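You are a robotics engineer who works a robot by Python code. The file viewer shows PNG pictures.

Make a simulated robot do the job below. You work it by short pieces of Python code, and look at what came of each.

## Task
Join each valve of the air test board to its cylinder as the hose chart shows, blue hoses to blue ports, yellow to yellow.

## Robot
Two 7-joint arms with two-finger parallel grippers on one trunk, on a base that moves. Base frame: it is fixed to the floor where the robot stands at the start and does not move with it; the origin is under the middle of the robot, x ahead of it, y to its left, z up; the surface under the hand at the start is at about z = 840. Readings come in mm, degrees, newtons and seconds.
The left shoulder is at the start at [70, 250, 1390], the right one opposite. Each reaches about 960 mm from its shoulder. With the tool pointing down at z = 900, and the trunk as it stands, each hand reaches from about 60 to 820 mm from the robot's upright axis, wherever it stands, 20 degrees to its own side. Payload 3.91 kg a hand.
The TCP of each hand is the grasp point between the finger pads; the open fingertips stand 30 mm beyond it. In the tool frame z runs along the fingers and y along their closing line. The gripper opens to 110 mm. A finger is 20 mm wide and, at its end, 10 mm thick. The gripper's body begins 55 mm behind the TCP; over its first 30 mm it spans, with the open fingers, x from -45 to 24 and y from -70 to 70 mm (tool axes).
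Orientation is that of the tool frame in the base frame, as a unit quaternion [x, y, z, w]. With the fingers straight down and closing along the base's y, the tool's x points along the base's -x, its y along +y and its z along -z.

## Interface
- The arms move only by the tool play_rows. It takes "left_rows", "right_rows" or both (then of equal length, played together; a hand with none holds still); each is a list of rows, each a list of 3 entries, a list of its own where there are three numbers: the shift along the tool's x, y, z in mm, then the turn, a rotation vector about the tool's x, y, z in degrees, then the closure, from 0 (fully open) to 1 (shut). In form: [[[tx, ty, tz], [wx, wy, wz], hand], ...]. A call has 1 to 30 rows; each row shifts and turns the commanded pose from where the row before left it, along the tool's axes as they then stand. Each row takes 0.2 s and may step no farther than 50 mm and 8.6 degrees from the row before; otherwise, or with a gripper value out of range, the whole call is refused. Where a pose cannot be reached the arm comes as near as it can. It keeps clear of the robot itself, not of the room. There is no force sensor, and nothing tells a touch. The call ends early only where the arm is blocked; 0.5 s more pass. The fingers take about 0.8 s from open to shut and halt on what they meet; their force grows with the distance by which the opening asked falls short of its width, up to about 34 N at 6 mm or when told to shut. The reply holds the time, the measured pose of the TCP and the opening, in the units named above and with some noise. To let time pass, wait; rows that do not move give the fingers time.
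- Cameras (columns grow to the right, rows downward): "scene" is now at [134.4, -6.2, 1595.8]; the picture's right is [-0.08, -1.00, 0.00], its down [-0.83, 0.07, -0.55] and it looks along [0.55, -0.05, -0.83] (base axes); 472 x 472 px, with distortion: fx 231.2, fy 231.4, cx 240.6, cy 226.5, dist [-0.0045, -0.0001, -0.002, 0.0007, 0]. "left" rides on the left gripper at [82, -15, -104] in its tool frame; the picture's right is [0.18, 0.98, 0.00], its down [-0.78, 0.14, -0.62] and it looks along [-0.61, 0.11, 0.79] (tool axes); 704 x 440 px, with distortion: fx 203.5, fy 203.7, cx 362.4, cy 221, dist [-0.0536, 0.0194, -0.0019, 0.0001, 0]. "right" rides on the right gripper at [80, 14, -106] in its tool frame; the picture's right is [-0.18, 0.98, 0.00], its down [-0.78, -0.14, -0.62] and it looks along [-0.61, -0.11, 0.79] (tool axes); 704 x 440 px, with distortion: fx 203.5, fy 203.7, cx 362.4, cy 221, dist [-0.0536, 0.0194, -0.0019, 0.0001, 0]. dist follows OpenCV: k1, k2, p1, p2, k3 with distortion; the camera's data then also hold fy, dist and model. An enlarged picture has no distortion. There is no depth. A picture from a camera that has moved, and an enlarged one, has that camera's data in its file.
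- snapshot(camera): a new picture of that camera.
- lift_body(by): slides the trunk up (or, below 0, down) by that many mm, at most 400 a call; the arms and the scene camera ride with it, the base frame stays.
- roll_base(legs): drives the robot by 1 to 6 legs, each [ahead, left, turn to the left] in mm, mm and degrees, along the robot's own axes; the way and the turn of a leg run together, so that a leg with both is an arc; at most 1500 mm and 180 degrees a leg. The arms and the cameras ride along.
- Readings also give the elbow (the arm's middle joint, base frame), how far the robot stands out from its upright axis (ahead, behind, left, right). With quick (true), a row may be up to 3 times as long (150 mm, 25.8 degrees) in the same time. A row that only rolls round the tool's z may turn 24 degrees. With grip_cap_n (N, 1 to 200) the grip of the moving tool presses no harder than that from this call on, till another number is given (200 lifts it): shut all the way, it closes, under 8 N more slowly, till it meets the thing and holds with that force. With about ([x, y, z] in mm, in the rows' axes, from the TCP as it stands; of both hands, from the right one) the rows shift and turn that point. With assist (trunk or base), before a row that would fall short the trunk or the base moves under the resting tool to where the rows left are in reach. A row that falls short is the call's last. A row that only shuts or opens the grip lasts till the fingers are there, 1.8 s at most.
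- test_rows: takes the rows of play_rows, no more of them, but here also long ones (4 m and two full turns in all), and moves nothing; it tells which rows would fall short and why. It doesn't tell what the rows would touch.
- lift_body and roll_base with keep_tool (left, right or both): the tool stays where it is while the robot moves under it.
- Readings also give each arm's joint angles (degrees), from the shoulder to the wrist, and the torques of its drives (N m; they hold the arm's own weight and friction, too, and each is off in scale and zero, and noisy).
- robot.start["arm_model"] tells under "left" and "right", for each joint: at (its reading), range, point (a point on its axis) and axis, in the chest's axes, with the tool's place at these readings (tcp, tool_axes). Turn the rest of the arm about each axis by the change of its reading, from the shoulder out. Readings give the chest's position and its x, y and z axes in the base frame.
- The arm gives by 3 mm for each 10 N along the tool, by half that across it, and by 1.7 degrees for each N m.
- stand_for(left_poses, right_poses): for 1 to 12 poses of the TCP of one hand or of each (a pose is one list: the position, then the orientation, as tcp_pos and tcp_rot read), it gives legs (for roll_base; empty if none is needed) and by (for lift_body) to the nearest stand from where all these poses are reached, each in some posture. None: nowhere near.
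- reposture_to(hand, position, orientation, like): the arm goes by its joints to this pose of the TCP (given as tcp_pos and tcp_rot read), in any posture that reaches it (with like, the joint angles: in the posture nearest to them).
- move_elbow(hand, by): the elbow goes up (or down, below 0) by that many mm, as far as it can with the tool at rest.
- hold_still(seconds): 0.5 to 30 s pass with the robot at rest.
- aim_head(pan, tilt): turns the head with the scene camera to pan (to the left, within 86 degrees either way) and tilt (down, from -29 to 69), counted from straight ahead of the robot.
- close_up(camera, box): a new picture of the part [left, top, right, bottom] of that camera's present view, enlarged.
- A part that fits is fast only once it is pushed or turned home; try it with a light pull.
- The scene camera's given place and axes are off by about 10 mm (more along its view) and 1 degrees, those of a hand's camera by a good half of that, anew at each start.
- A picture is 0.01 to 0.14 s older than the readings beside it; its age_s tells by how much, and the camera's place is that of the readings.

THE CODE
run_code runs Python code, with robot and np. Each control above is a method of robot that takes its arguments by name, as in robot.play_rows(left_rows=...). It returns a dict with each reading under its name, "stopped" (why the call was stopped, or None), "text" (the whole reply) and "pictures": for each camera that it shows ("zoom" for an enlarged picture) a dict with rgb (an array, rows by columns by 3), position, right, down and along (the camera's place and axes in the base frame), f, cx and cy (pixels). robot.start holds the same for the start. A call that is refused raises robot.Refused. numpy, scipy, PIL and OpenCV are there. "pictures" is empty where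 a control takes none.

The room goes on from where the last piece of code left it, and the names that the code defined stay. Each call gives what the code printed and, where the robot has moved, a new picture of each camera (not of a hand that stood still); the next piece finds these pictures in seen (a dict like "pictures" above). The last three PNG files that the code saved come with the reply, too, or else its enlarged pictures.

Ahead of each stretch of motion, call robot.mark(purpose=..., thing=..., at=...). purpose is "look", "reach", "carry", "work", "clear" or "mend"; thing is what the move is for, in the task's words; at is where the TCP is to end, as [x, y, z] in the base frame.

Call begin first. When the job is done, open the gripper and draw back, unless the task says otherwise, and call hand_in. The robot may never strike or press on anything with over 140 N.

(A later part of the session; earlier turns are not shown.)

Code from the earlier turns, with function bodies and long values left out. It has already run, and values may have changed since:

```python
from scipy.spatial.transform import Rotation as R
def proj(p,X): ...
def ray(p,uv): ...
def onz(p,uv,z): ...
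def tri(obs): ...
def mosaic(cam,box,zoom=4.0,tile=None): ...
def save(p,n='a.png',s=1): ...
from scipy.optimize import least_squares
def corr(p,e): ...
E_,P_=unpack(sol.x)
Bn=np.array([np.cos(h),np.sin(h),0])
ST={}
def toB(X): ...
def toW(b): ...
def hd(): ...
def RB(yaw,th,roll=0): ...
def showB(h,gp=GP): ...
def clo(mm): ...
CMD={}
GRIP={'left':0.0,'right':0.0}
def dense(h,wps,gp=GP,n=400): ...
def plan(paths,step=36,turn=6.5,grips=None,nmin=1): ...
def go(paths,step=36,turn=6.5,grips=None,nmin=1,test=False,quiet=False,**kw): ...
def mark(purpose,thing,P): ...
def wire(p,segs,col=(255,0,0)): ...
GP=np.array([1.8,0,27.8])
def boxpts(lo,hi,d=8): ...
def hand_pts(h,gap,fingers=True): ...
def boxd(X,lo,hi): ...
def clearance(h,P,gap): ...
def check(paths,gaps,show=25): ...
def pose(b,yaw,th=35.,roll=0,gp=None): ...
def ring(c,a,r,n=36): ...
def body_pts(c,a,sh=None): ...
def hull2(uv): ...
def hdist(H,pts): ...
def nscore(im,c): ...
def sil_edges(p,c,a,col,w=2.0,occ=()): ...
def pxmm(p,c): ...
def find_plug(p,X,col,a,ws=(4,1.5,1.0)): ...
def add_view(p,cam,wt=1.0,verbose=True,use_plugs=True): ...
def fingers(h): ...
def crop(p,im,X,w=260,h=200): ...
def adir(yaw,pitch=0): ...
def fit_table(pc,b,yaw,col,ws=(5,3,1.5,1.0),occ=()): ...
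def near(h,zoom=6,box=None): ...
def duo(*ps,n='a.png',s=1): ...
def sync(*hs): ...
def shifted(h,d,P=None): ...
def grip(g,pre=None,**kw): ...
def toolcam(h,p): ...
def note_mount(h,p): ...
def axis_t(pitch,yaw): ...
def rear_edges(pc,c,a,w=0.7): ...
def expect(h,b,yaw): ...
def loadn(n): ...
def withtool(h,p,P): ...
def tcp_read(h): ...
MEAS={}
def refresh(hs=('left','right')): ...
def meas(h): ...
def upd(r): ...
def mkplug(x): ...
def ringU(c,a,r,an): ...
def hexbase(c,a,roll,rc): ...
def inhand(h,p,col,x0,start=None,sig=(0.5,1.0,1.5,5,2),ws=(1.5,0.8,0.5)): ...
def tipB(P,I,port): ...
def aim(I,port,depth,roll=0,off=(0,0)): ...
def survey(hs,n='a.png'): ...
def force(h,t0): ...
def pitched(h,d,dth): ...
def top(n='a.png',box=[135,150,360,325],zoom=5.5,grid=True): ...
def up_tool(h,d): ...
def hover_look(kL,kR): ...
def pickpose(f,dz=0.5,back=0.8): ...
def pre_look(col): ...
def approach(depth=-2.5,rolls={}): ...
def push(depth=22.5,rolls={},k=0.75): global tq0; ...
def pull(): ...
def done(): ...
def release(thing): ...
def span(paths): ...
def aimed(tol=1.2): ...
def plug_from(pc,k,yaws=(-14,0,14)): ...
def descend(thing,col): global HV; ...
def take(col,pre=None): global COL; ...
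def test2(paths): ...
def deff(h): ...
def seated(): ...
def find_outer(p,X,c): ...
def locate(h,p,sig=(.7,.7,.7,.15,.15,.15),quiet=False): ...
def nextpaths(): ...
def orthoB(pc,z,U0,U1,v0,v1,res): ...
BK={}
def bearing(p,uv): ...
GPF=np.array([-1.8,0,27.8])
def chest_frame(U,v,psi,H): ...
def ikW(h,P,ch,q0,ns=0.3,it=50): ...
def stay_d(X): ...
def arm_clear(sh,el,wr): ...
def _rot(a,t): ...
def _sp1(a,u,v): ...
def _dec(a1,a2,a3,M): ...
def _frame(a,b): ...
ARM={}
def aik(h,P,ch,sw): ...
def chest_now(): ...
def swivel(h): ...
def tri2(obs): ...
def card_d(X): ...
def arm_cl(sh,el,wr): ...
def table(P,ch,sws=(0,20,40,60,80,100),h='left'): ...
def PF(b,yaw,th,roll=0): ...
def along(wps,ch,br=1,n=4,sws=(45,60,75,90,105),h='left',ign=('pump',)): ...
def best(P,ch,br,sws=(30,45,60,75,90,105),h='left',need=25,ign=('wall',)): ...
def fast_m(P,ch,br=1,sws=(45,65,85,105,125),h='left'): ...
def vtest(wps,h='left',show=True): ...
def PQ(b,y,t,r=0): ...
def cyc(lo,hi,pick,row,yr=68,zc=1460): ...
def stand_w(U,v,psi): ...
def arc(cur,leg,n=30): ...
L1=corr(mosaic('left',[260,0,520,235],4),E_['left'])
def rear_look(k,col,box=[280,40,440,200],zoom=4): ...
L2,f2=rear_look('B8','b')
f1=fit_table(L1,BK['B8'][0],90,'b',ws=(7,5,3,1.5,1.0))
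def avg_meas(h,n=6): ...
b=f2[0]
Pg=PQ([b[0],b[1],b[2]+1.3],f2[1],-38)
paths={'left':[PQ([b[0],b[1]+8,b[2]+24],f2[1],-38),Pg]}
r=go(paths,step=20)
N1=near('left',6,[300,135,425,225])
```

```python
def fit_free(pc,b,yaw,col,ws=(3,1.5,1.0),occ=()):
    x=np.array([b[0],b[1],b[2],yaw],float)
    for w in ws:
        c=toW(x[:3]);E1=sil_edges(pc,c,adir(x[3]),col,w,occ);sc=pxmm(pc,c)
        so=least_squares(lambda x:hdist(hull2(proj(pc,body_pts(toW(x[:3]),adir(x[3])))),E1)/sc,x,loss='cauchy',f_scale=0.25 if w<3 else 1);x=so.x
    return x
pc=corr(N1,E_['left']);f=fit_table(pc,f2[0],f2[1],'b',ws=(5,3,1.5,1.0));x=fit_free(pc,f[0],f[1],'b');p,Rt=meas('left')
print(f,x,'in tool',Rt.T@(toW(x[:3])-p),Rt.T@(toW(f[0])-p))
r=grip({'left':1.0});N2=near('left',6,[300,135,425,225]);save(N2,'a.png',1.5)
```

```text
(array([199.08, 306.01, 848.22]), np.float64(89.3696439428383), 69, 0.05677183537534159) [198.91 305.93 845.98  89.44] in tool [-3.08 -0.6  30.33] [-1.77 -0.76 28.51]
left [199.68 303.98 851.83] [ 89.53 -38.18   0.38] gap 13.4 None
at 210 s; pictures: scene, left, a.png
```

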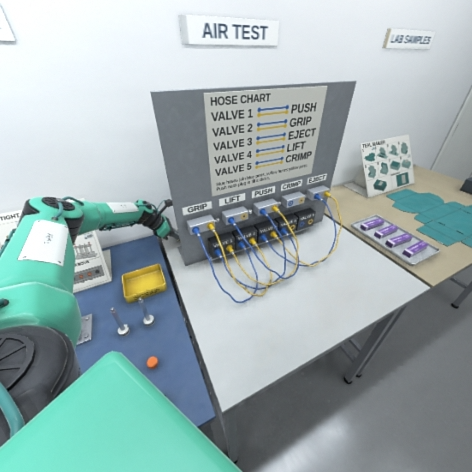

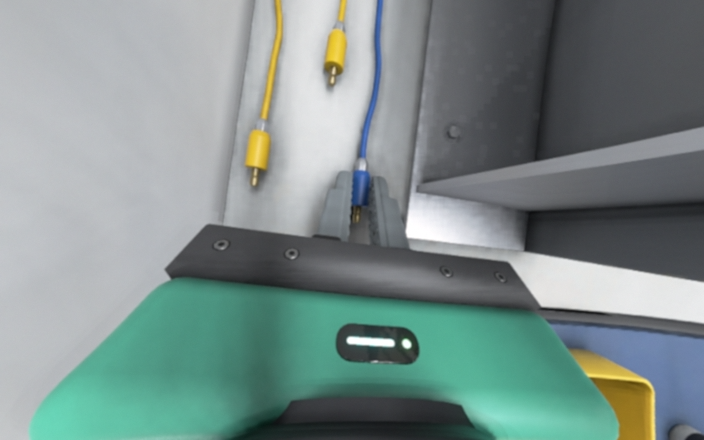

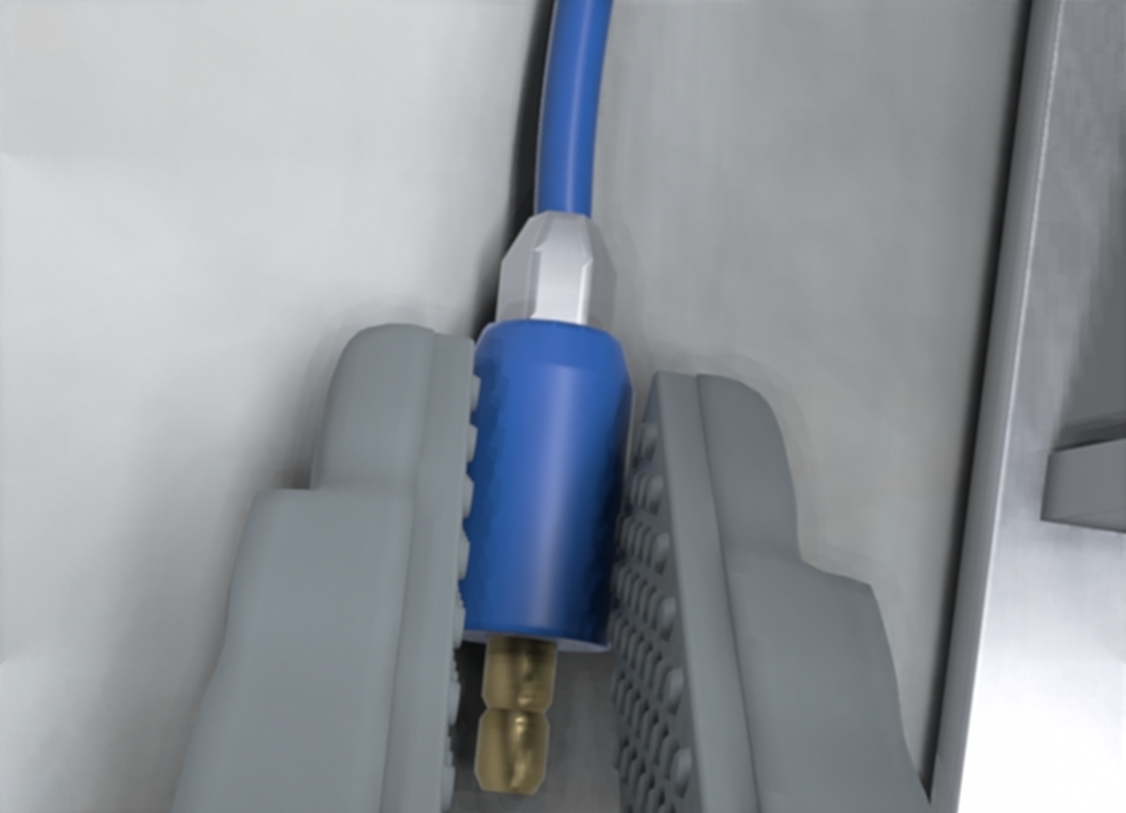

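```python
paths={'left':[PQ([200,335,930],90,-38),PQ([198,400,1110],90,-40),PQ([190,430,1310],87,-47),PQ([160,445,1465],82,-52)]}
test2(paths)
rows,seq=plan(paths,36,6.5);ch=chest_now()
print([round(np.linalg.norm(ch[1].T@(p+Rt@ARM['left']['wo']-ch[0])-ARM['left']['S'])) for p,Rt in zip(*seq['left'])])
mark('carry','blue hose out from behind the board',paths['left'][-1]);r=go(paths,step=36)
print(swivel('left'),toB(ST['left_elbow']))
m=corr(mosaic('scene',[60,40,260,330],3.5),E_['scene']);save(m,'a.png')
```

```text
every row is in reach
[725, 720, 710, 700, 692, 685, 680, 677, 675, 675, 677, 681, 687, 694, 702, 712, 721, 730, 739, 747, 752]
left 20 rows [ 161.1   441.94 1468.63] [ 81.88 -51.91  -0.13] lag [ 1.41 -0.87  0.79] gap 0.1 q [144.  67. -94.  31. -67. 110. -56.]
132.3472222851292 [-109.45  660.92 1380.7 ]
at 214 s; pictures: scene, left, a.png
```

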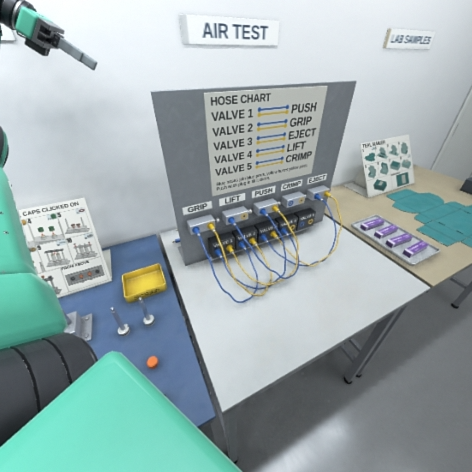

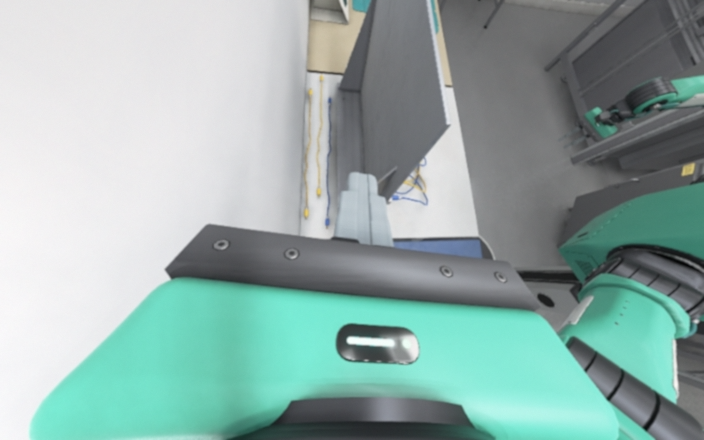

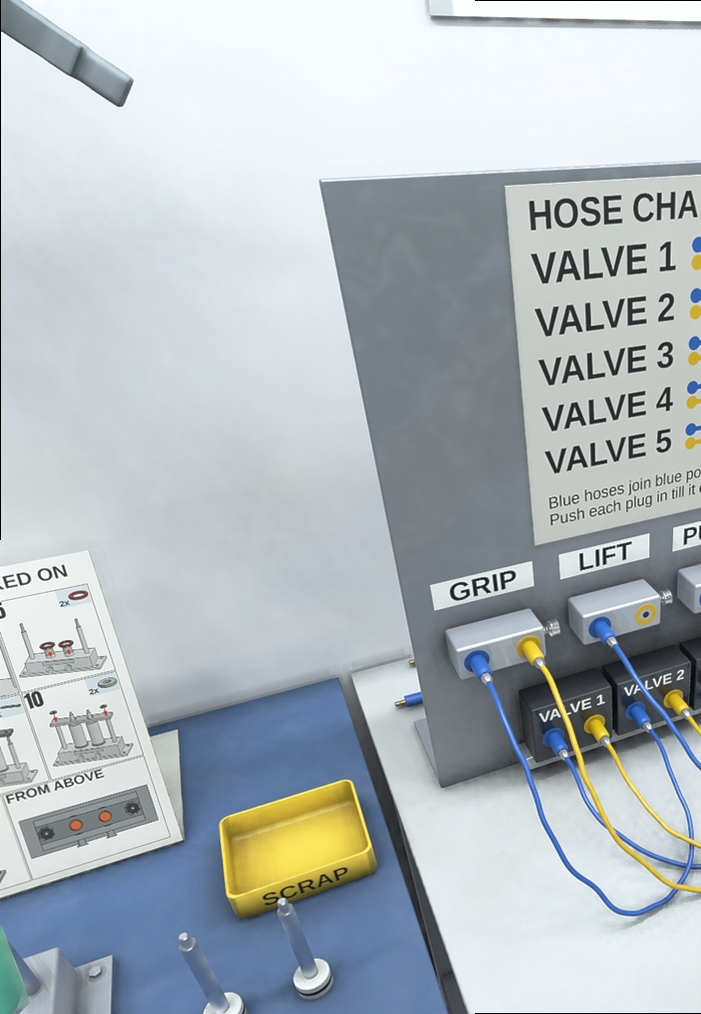

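```python
L3=corr(mosaic('left',[285,55,375,240],6),E_['left']);save(L3,'a.png',1.3)
save(orthoB(L3,843,100,330,-450,420,0.55),'b.png')
save(mosaic('left',[295,62,360,125],6),'c.png',2)
```

```text
at 214 s; pictures: a.png, b.png, c.png
```

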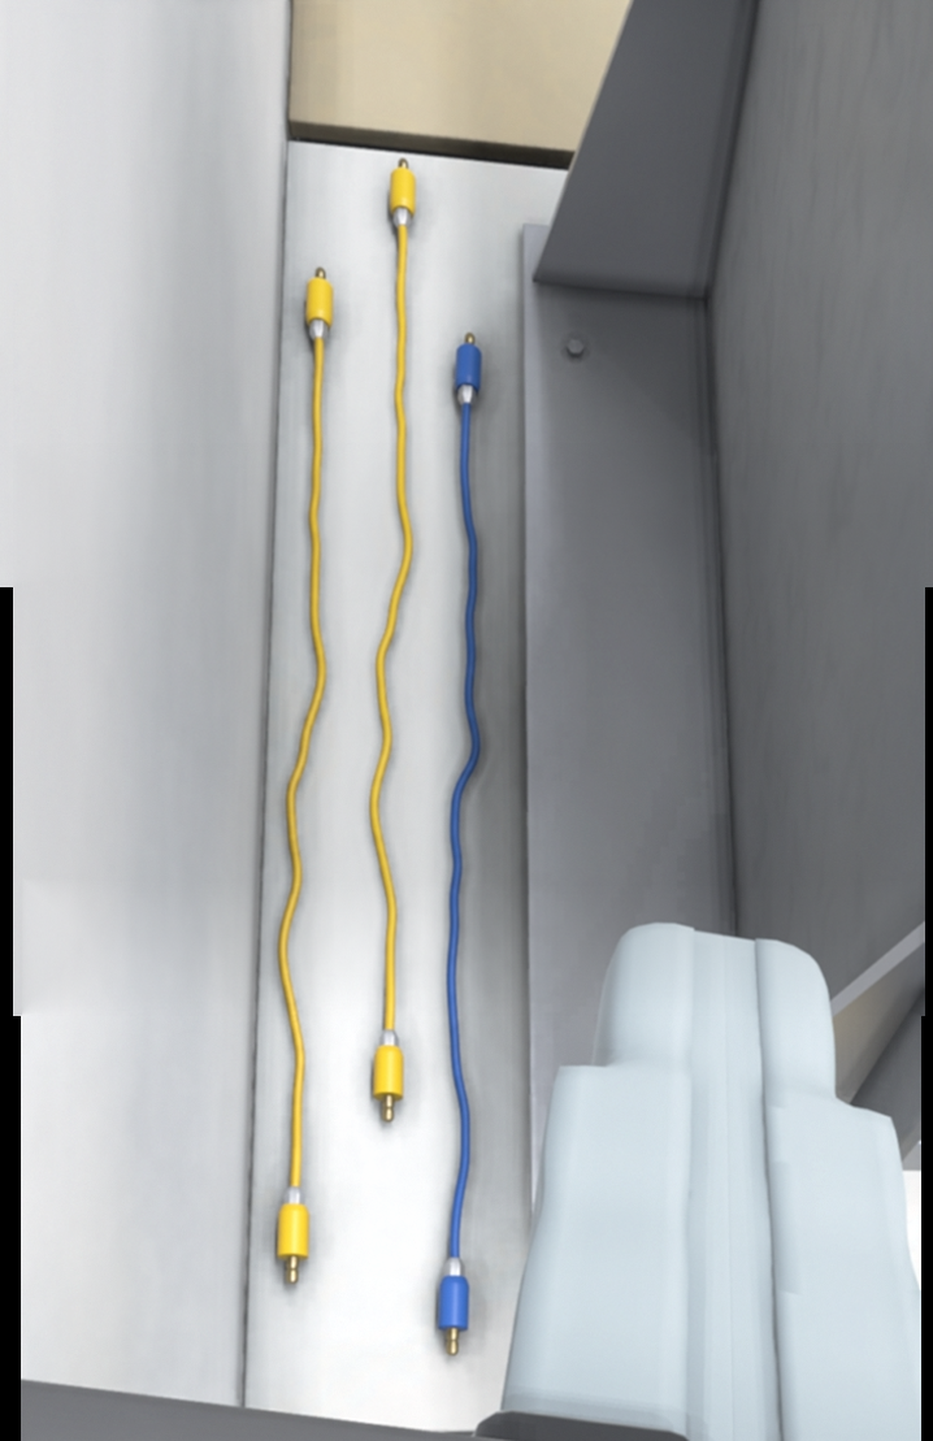

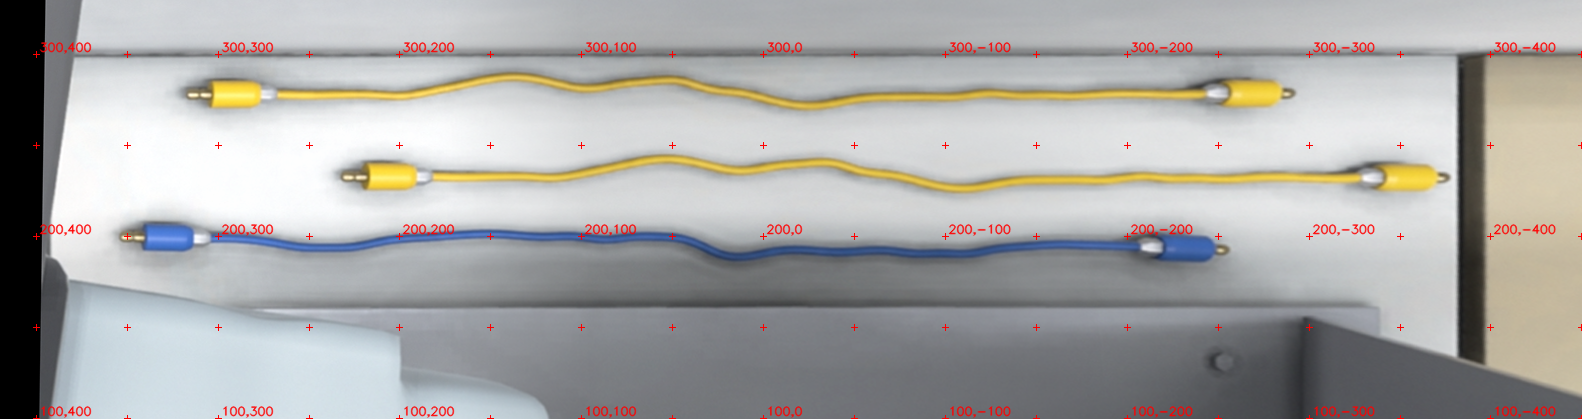

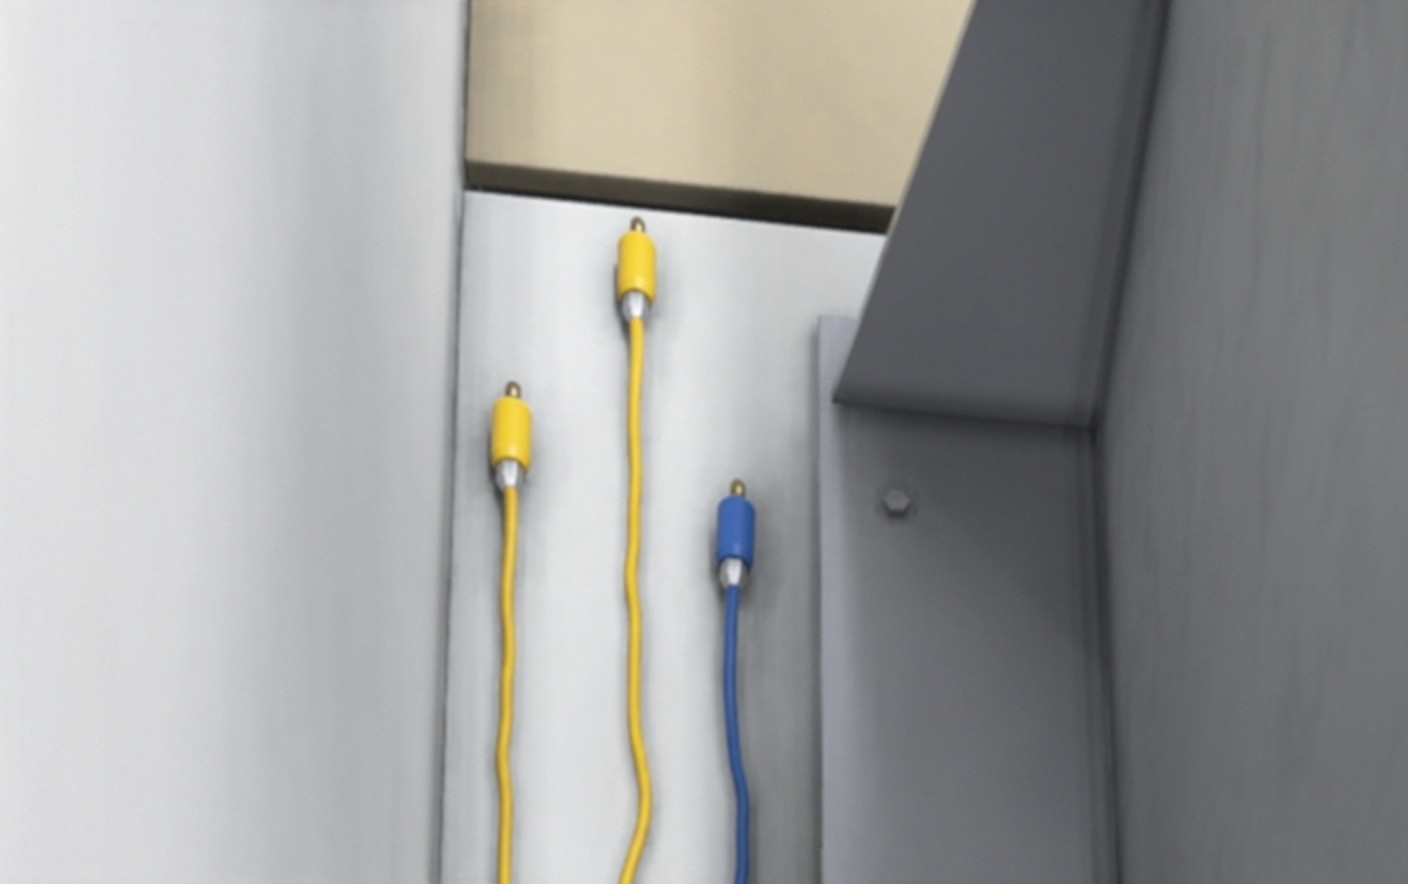

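```python
f=fit_table(L3,np.array([199.5,327,848.2]),90,'b',ws=(7,5,3,1.5,1.0));print(f);BK['B8']=(f[0],f[1]);b=f[0]
THG=-27
paths={'left':[PQ([188,425,1300],87,-45),PQ([197,380,1080],90,-34),PQ([b[0],b[1]+8,b[2]+38],f[1],THG)]}
test2(paths);print(best(PQ(b,90,THG),chest_now(),1,sws=(60,80,100,120)),[best(PQ(b,90,THG),chest_now(),1,sws=(s,))[3] for s in(40,60,80,100,120,135)])
mark('mend','blue hose that slipped',PQ(b,f[1],THG));r=go(paths,step=40,grips={'left':clo(27)})
print(showB('left',GPF),swivel('left'),toB(ST['left_elbow']))
L2,f2=rear_look('B8','b',box=[280,70,440,215]);x=fit_free(L2,f2[0],f2[1],'b');print(x)
```

```text
(array([199.38, 328.52, 848.22]), np.float64(88.58015229395161), 70, 0.08897019426334644)
every row is in reach
(28, 60, [81, 67, -115, 48, -41, 50, -69], 91) [90, 91, 72, 38, 1, -27]
left 17 rows [200.2  332.29 888.51] [ 88.54 -26.93   0.06] lag [ 0.9  -1.03  0.66] gap 27.3 q [  88.   71. -117.   53.  -45.   53.  -66.]
(array([200.28, 335.49, 886.88]), array([ 88.54, -26.93,   0.06])) 63.66641965798709 [ -76.96  633.97 1225.2 ]
B8 [199.2 327.4 848.2] 88.6 70 0.08
[199.08 327.45 846.25  88.68]
at 218 s; pictures: scene, left, a.png
```

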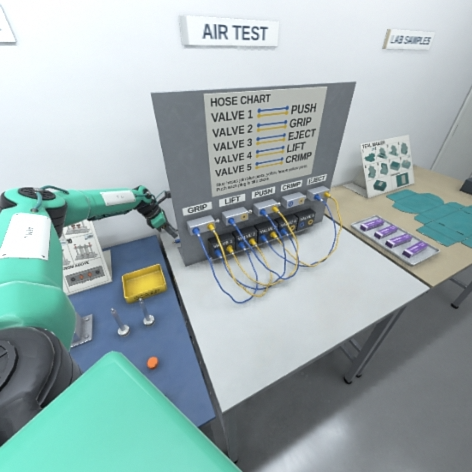

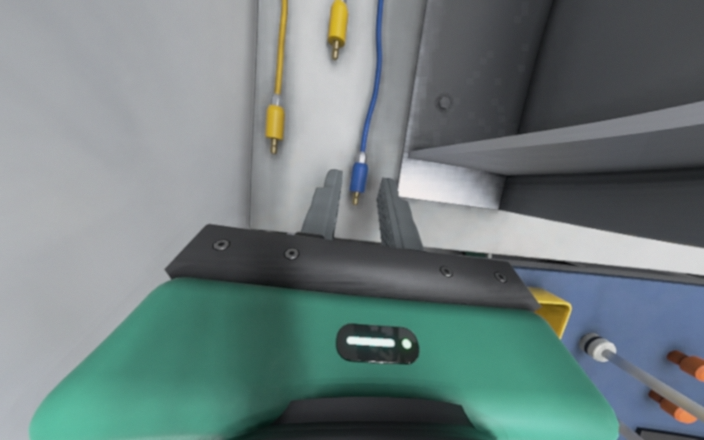

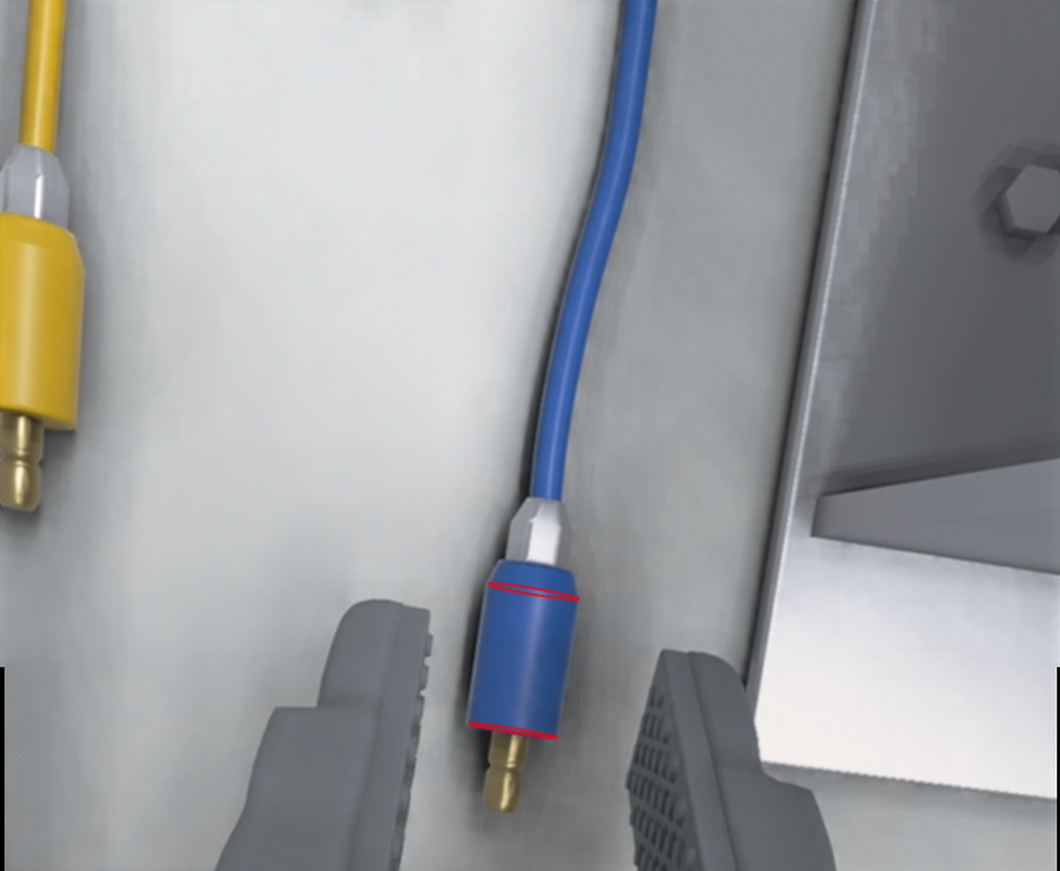

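```python
def rel_go(target_in_meas,via=(),**kw):
    """poses given in the frame of the last reading; moves relative to that reading"""
    sync('left');return go({'left':list(via)+[target_in_meas]},**kw)
def in_tool(col,b,yaw,box=[300,135,425,225]):
    N_=near('left',6,box);pc=corr(N_,E_['left']);f=fit_table(pc,b,yaw,col,ws=(5,3,1.5,1.0));x=fit_free(pc,f[0],f[1],col);p,Rt=meas('left')
    print('table fit',f[0].round(1),round(f[1],1),'tool',(Rt.T@(toW(f[0])-p)).round(1),'| free',x.round(1),'tool',(Rt.T@(toW(x[:3])-p)).round(1));return N_,f,x
GD=np.array([-1.8,0,25.2]);tq0={'left':np.array(ST['left_joint torques'])}
Pg=pose(f2[0],f2[1],THG,0,GD);mark('mend','blue hose that slipped',Pg)
r=rel_go(Pg,step=14);print(showB('left',GD),force('left',tq0['left']).round(1))
N1,f,x=in_tool('b',f2[0],f2[1]);save(N1,'a.png',1.5)
```

```text
left 5 rows [198.12 323.7  846.88] [ 88.61 -26.93  -0.05] lag [-1.    0.64 -0.65] gap 27.3 q [  82.   68. -118.   49.  -38.   50.  -71.]
(array([198.22, 328.09, 847.57]), array([ 88.61, -26.93,  -0.05])) [0.  1.1 1.1]
table fit [198.5 327.5 848.2] 88.7 tool [-1.  -0.3 24.9] | free [198.4 327.6 847.2  88.8] tool [-1.6 -0.2 25.7]
at 220 s; pictures: scene, left, a.png
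```

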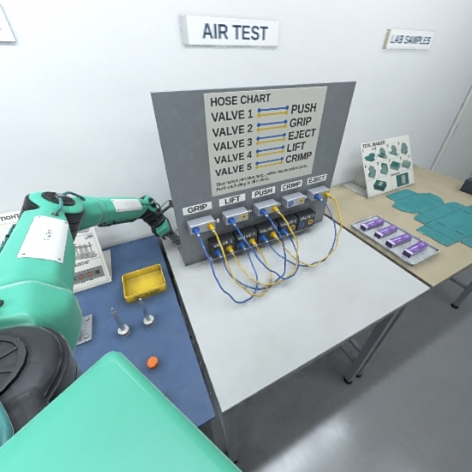

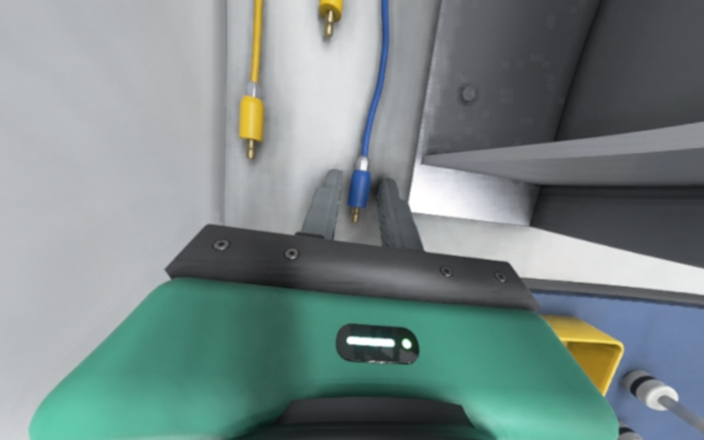

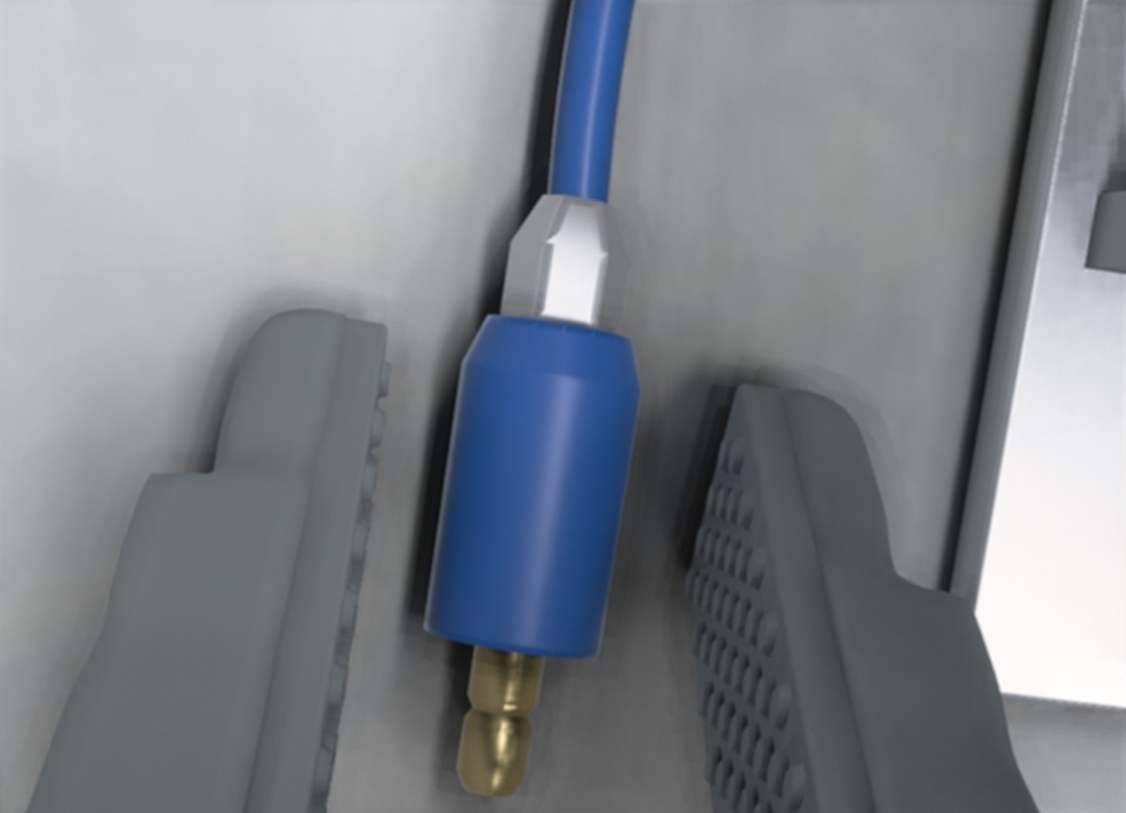

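```python
r=grip({'left':1.0});N2=near('left',6,[300,135,425,225])
mark('carry','blue hose out from behind the board',PQ([160,445,1465],82,-52))
r=go({'left':[PQ([198.5,345,900],89,THG),PQ([198,372,1000],89,-31)]},step=26);N3=near('left',6,[300,135,425,225]);duo(N2,N3,n='b.png')
if ST['left_finger_gap']>12:
    paths={'left':[PQ([196,400,1130],89,-38),PQ([188,430,1310],87,-46),PQ([158,445,1465],82,-51)]}
    r=go(paths,step=34);print(swivel('left'),toB(ST['left_elbow']))
    m=corr(mosaic('scene',[60,40,260,330],3.5),E_['scene']);save(m,'a.png')
```

```text
left [197.5  324.02 847.21] [ 88.61 -26.9    0.01] gap 13.1 None
left 8 rows [ 196.8   370.16 1001.83] [ 89.17 -31.21  -0.02] lag [-1.14  1.24 -0.03] gap 13.1 q [ 102.   82. -114.   62.  -56.   62.  -60.]
left 16 rows [ 158.96  444.45 1467.94] [ 82.11 -51.11   0.07] lag [1.27 1.69 0.15] gap 13.1 q [144.  67. -94.  32. -68. 110. -55.]
132.66204662488056 [-108.08  664.78 1379.  ]
at 226 s; pictures: scene, left, b.png, a.png
```

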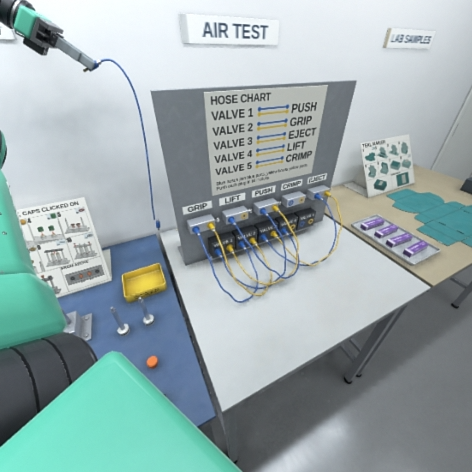

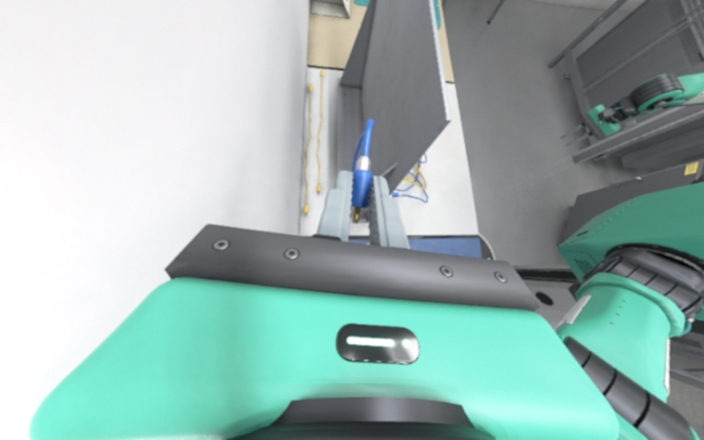

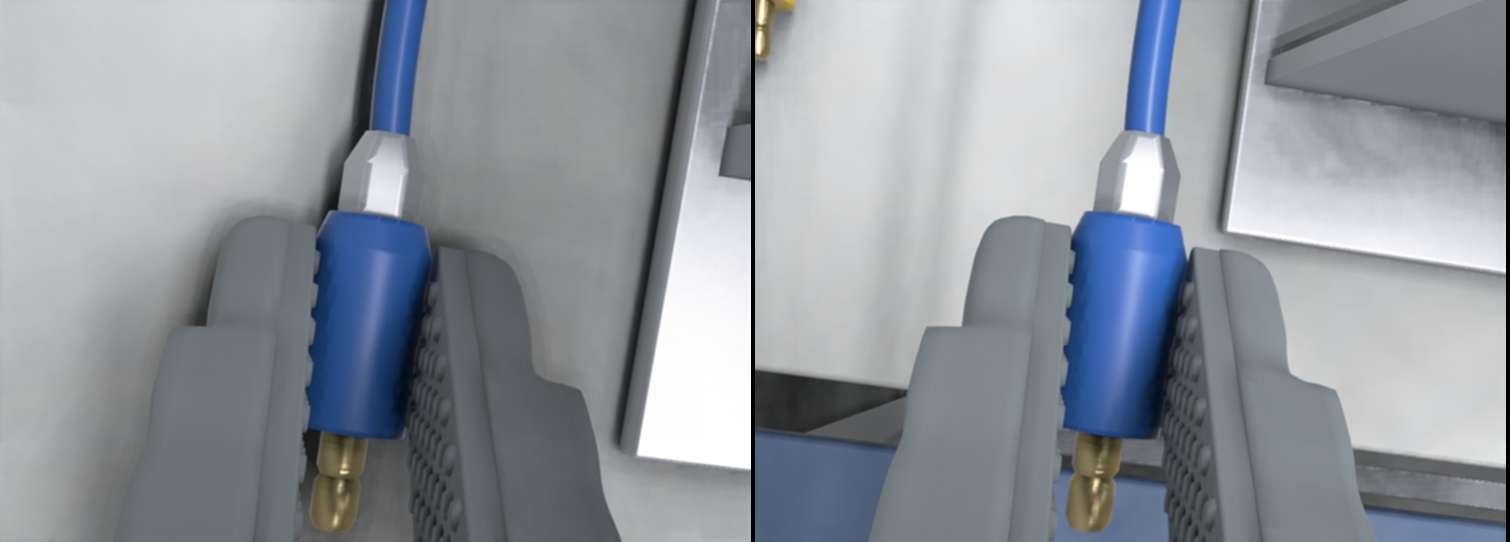

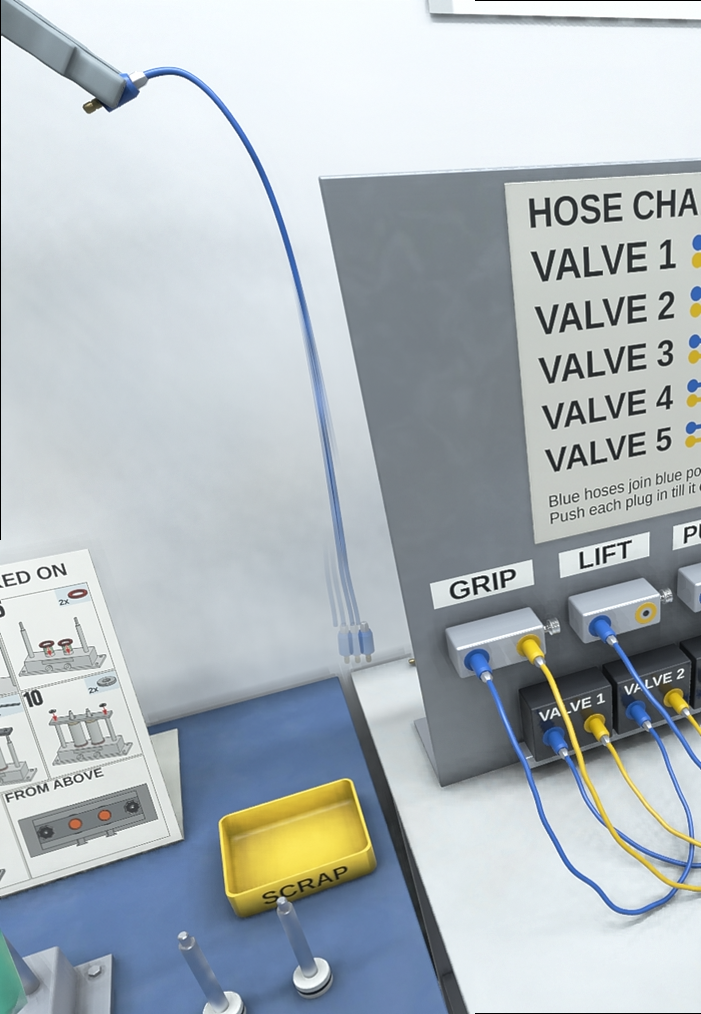

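```python
sc=corr(mosaic('scene',[130,190,190,250],6),E_['scene']);save(sc,'a.png',1.5)
im=sc['rgb'].astype(int);mk=(im[...,2]-im[...,0]>70)&(im[...,2]>140);ys,xs=np.nonzero(mk)
def onU(pc,uv,U):
    d=ray(pc,uv)[0];o=pc['position'];t=(U-toB(o)[0])/(d@Bn);return toB(o+t*d)
print(onU(m,(352,662),150),onU(m,(300,300),150))
def carry_path(row,th,yr=76,vr=296,gp=GD,zr=848.8):
    Q=lambda b,y,t,r=0:pose(np.array(b,float),y,t,r,gp)
    return [Q([40,455,1462],72,-53),Q([-100,452,1458],62,-54),Q([-215,410,1452],53,-54),Q([row+38,290,1446],48,-50),Q([row+28,60,1438],62,-48),Q([row+14,-195,1408],78,-52)],\
           [Q([row+10,-120,1310],78,-48),Q([row+6,50,1125],78,-40),Q([row+4,215,935],yr,th-2),Q([row+3,vr-8,868],yr,th),Q([row+3,vr,zr],yr,th)]
c1,c2=carry_path(-315,THG);ch=chest_now()
vtest([(P,ch) for P in c1+c2])
for P in c1+c2: print(toB(P[0]+P[1]@GD).round(),best(P,ch,1,sws=(30,45,60,75,90,105,120,135,150),ign=('wall','pump','cyl')))
```

```text
[150.   390.39 956.74] [ 150.    359.04 1322.67]
every row is in reach
[  40.  455. 1462.] (6, 135, [156, 81, -103, 65, -55, 109, -40], 268)
[-100.  452. 1458.] (4, 150, [80, 84, -13, 90, -49, 111, -20], 259)
[-215.  410. 1452.] (12, 150, [79, 78, -11, 105, -43, 103, -9], 237)
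[-277.  290. 1446.] (23, 120, [124, 72, -72, 106, -42, 86, -16], 193)
[-287.   60. 1438.] (40, 90, [130, 47, -95, 89, -54, 67, -10], 152)
[-301. -195. 1408.] (38, 90, [114, 15, -85, 50, -76, 61, -3], 193)
[-305. -120. 1310.] (52, 90, [109, 29, -86, 78, -85, 58, 12], 121)
[-309.   50. 1125.] (29, 75, [115, 49, -113, 115, -96, 44, 30], 135)
[-311.  215.  935.] (11, 150, [9, 27, -8, 133, -136, 103, -8], 259)
[-312.  288.  868.] (8, 75, [80, 73, -116, 136, -136, 45, 35], 226)
[-312.  296.  849.] (9, 75, [72, 74, -111, 135, -139, 44, 35], 232)
at 231 s; pictures: scene, a.png
```

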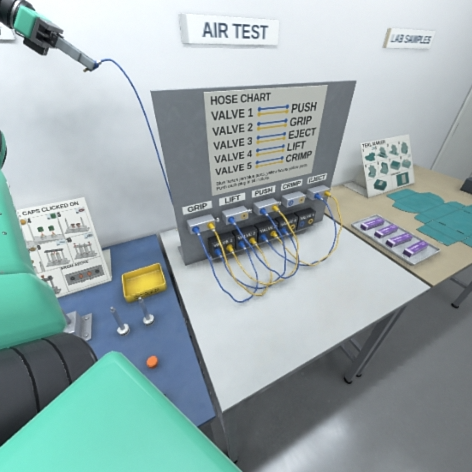

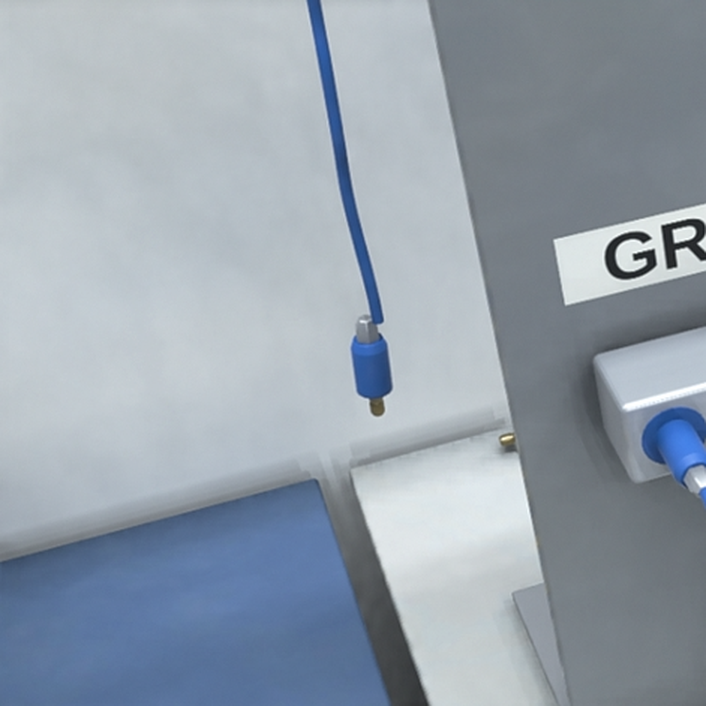

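```python
ims=[];L=[]
for i in range(4):
    sc=corr(mosaic('scene',[135,190,185,245],6),E_['scene']);ims.append(sc['rgb'][:, 130:370])
    im=sc['rgb'].astype(int);mk=(im[...,2]-im[...,0]>70)&(im[...,2]>140);mk[330:]=0;mk[:,380:]=0;ys,xs=np.nonzero(mk);k=ys>ys.max()-30;print(onU(sc,(xs[k].mean(),ys.max()),148).round())
duo(*ims)
```

```text
[148. 346. 952.]
[148. 355. 951.]
[148. 364. 953.]
[148. 369. 954.]
at 235 s; pictures: a.png
```

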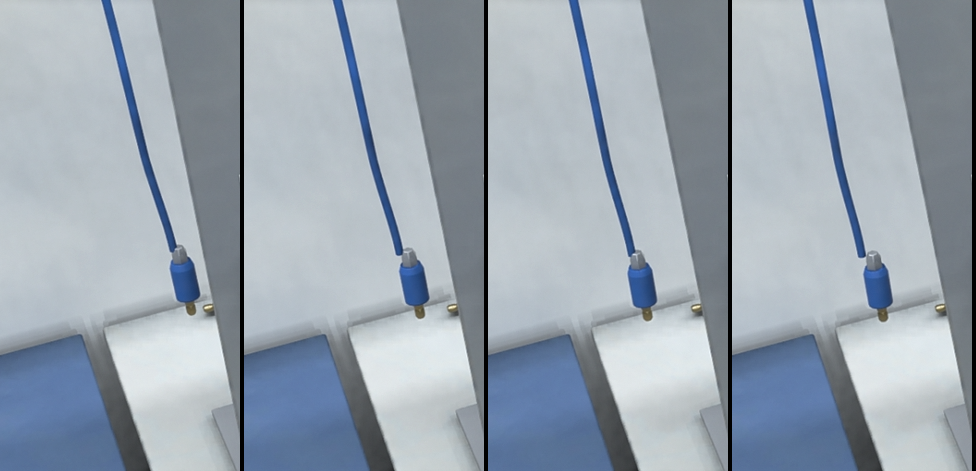

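```python
def plan_s(h,wps,step=40,turn=7,box=7,gp=GP):
    Pp,Ri,k=dense(h,wps);X=Pp+Ri@gp
    c=np.maximum(np.linalg.norm(np.diff(X,axis=0),axis=1)/step,np.degrees((R.from_matrix(Ri[:-1]).inv()*R.from_matrix(Ri[1:])).magnitude())/turn)+1e-9;c=np.r_[0,np.cumsum(c)]
    N=int(np.ceil(c[-1]));idx=np.interp(np.linspace(0,c[-1],N+1),c,np.arange(len(c)))
    ref=R.from_matrix(Ri[len(Ri)//2]);rv=(ref.inv()*R.from_matrix(Ri)).as_rotvec();Y=np.c_[X,rv]
    Y=np.array([np.interp(idx,np.arange(len(c)),Y[:,j]) for j in range(6)]).T
    Y=np.vstack([np.repeat(Y[:1],box-1,0),Y,np.repeat(Y[-1:],box-1,0)]);Y=np.array([np.convolve(Y[:,j],np.ones(box)/box,'valid') for j in range(6)]).T
    Rs=(ref*R.from_rotvec(Y[:,3:])).as_matrix();Ps=Y[:,:3]-Rs@gp
    rows=[[(Rs[i].T@(Ps[i+1]-Ps[i])).tolist(),np.degrees(R.from_matrix(Rs[i].T@Rs[i+1]).as_rotvec()).tolist(),float(GRIP[h])] for i in range(len(Ps)-1)]
    return rows,Ps,Rs
def go_s(h,wps,test=False,**kw):
    rows,Ps,Rs=plan_s(h,wps,**kw);print(len(rows),'rows, longest',round(max(np.linalg.norm(r[0]) for r in rows),1))
    if test:
        print(robot.test_rows(**{h+'_rows':rows[:30]})['text']);print(toB(Ps+Rs@GP)[::3].round().tolist());return
    for a in range(0,len(rows),30):
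        r=upd(robot.play_rows(**{h+'_rows':rows[a:a+30]}));b=min(len(rows),a+30);CMD[h]=(Ps[b],Rs[b])
        if r['stopped']: print('STOPPED',r['stopped'],r['text']);sync(h);break
    print(h,*showB(h),'gap',ST[h+'_finger_gap'],'q',np.round(ST[h+'_joint angles']),'sw',round(swivel(h)));return r
def carry_path(row,th,yr=76,vr=296,gp=GD,zr=848.8,vt=-190):
    Q=lambda b,y,t,r=0:pose(np.array(b,float),y,t,r,gp)
    return [Q([70,482,1440],74,-53),Q([-90,478,1432],63,-54),Q([-215,430,1428],54,-54),Q([row+45,300,1420],50,-50),Q([row+40,70,1405],62,-48),Q([row+18,vt,1375],78,-50)],\
           [Q([row+16,vt+40,1320],78,-48),Q([row+10,50,1120],78,-40),Q([row+5,215,935],yr,th-2),Q([row+3,vr-8,868],yr,th),Q([row+3,vr,zr],yr,th)]
c1,c2=carry_path(-315,THG);go_s('left',c1,test=True,step=46)
```

```text
29 rows, longest 44.7
every row is in reach
[[158.0, 443.0, 1468.0], [124.0, 456.0, 1458.0], [32.0, 470.0, 1444.0], [-98.0, 462.0, 1433.0], [-206.0, 404.0, 1428.0], [-262.0, 296.0, 1421.0], [-275.0, 163.0, 1412.0], [-280.0, 29.0, 1402.0], [-289.0, -99.0, 1388.0], [-296.0, -175.0, 1379.0]]
at 238 s; pictures: scene
```

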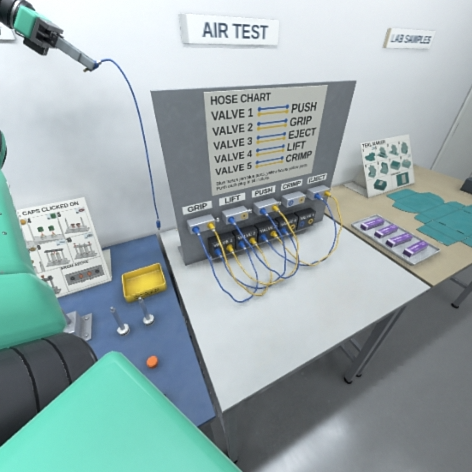

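```python
mark('carry','blue hose to the front of the table',c2[-1]);r=go_s('left',c1,step=46)
sc=corr(mosaic('scene',[200,100,440,380],3),E_['scene']);save(sc,'a.png')
```

```text
29 rows, longest 44.7
left [-298.57 -195.23 1376.45] [ 78.02 -49.96   0.18] gap 13.1 q [ 122.   17. -107.   56.  -58.   51.   -4.] sw 69
at 245 s; pictures: scene, left, a.png
```

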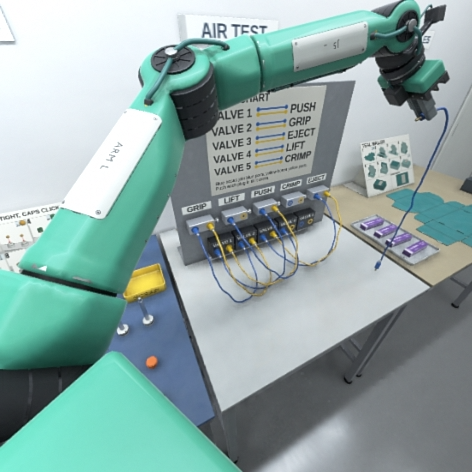

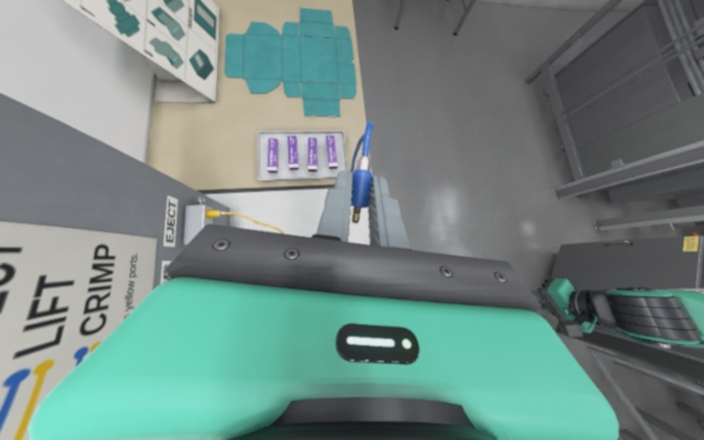

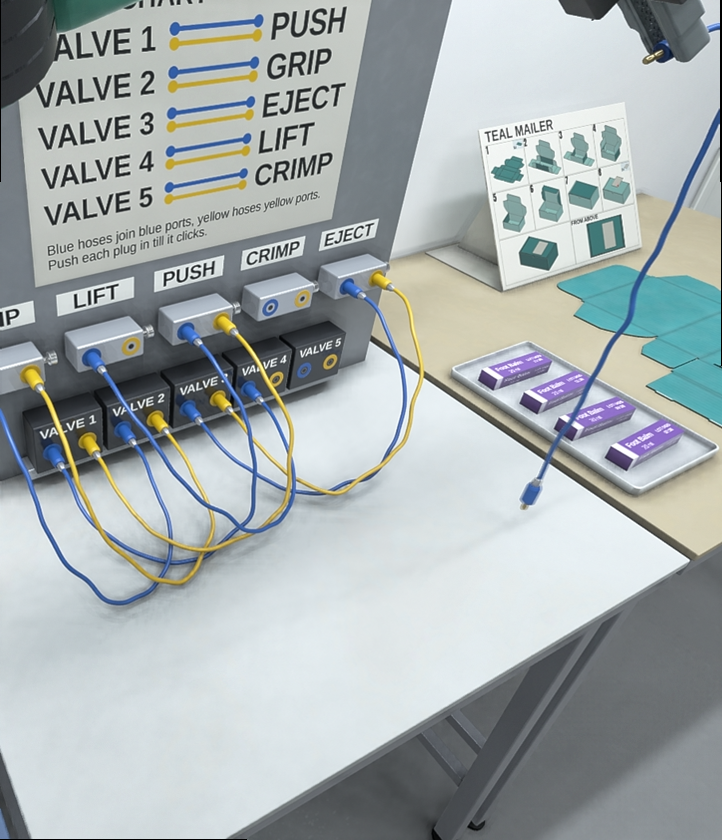

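```python
print(toB(onz(sc,[(524,508)],865)).round())
c1,c2=carry_path(-315,THG,zr=849.6,vr=298)
go_s('left',c2,test=True,step=40,box=5)
r=go_s('left',c2,step=40,box=5);print(showB('left',GD))
sc=corr(mosaic('scene',[180,200,440,420],3.5),E_['scene']);save(sc,'a.png');N1=near('left',6,[300,135,425,225]);save(N1,'b.png')
```

```text
[[-311. -262.  865.]]
23 rows, longest 37.5
every row is in reach
[[-298.0, -194.0, 1376.0], [-299.0, -167.0, 1340.0], [-302.0, -97.0, 1260.0], [-304.0, -15.0, 1181.0], [-307.0, 64.0, 1099.0], [-309.0, 139.0, 1014.0], [-311.0, 218.0, 931.0], [-313.0, 280.0, 867.0]]
23 rows, longest 37.5
left [-314.63  294.08  848.98] [ 76.05 -27.07   0.05] gap 13.1 q [  83.   73. -123.  136. -141.   42.   39.] sw 71
(array([-313.57,  298.34,  849.66]), array([ 76.05, -27.07,   0.05]))
at 251 s; pictures: scene, left, a.png, b.png
```

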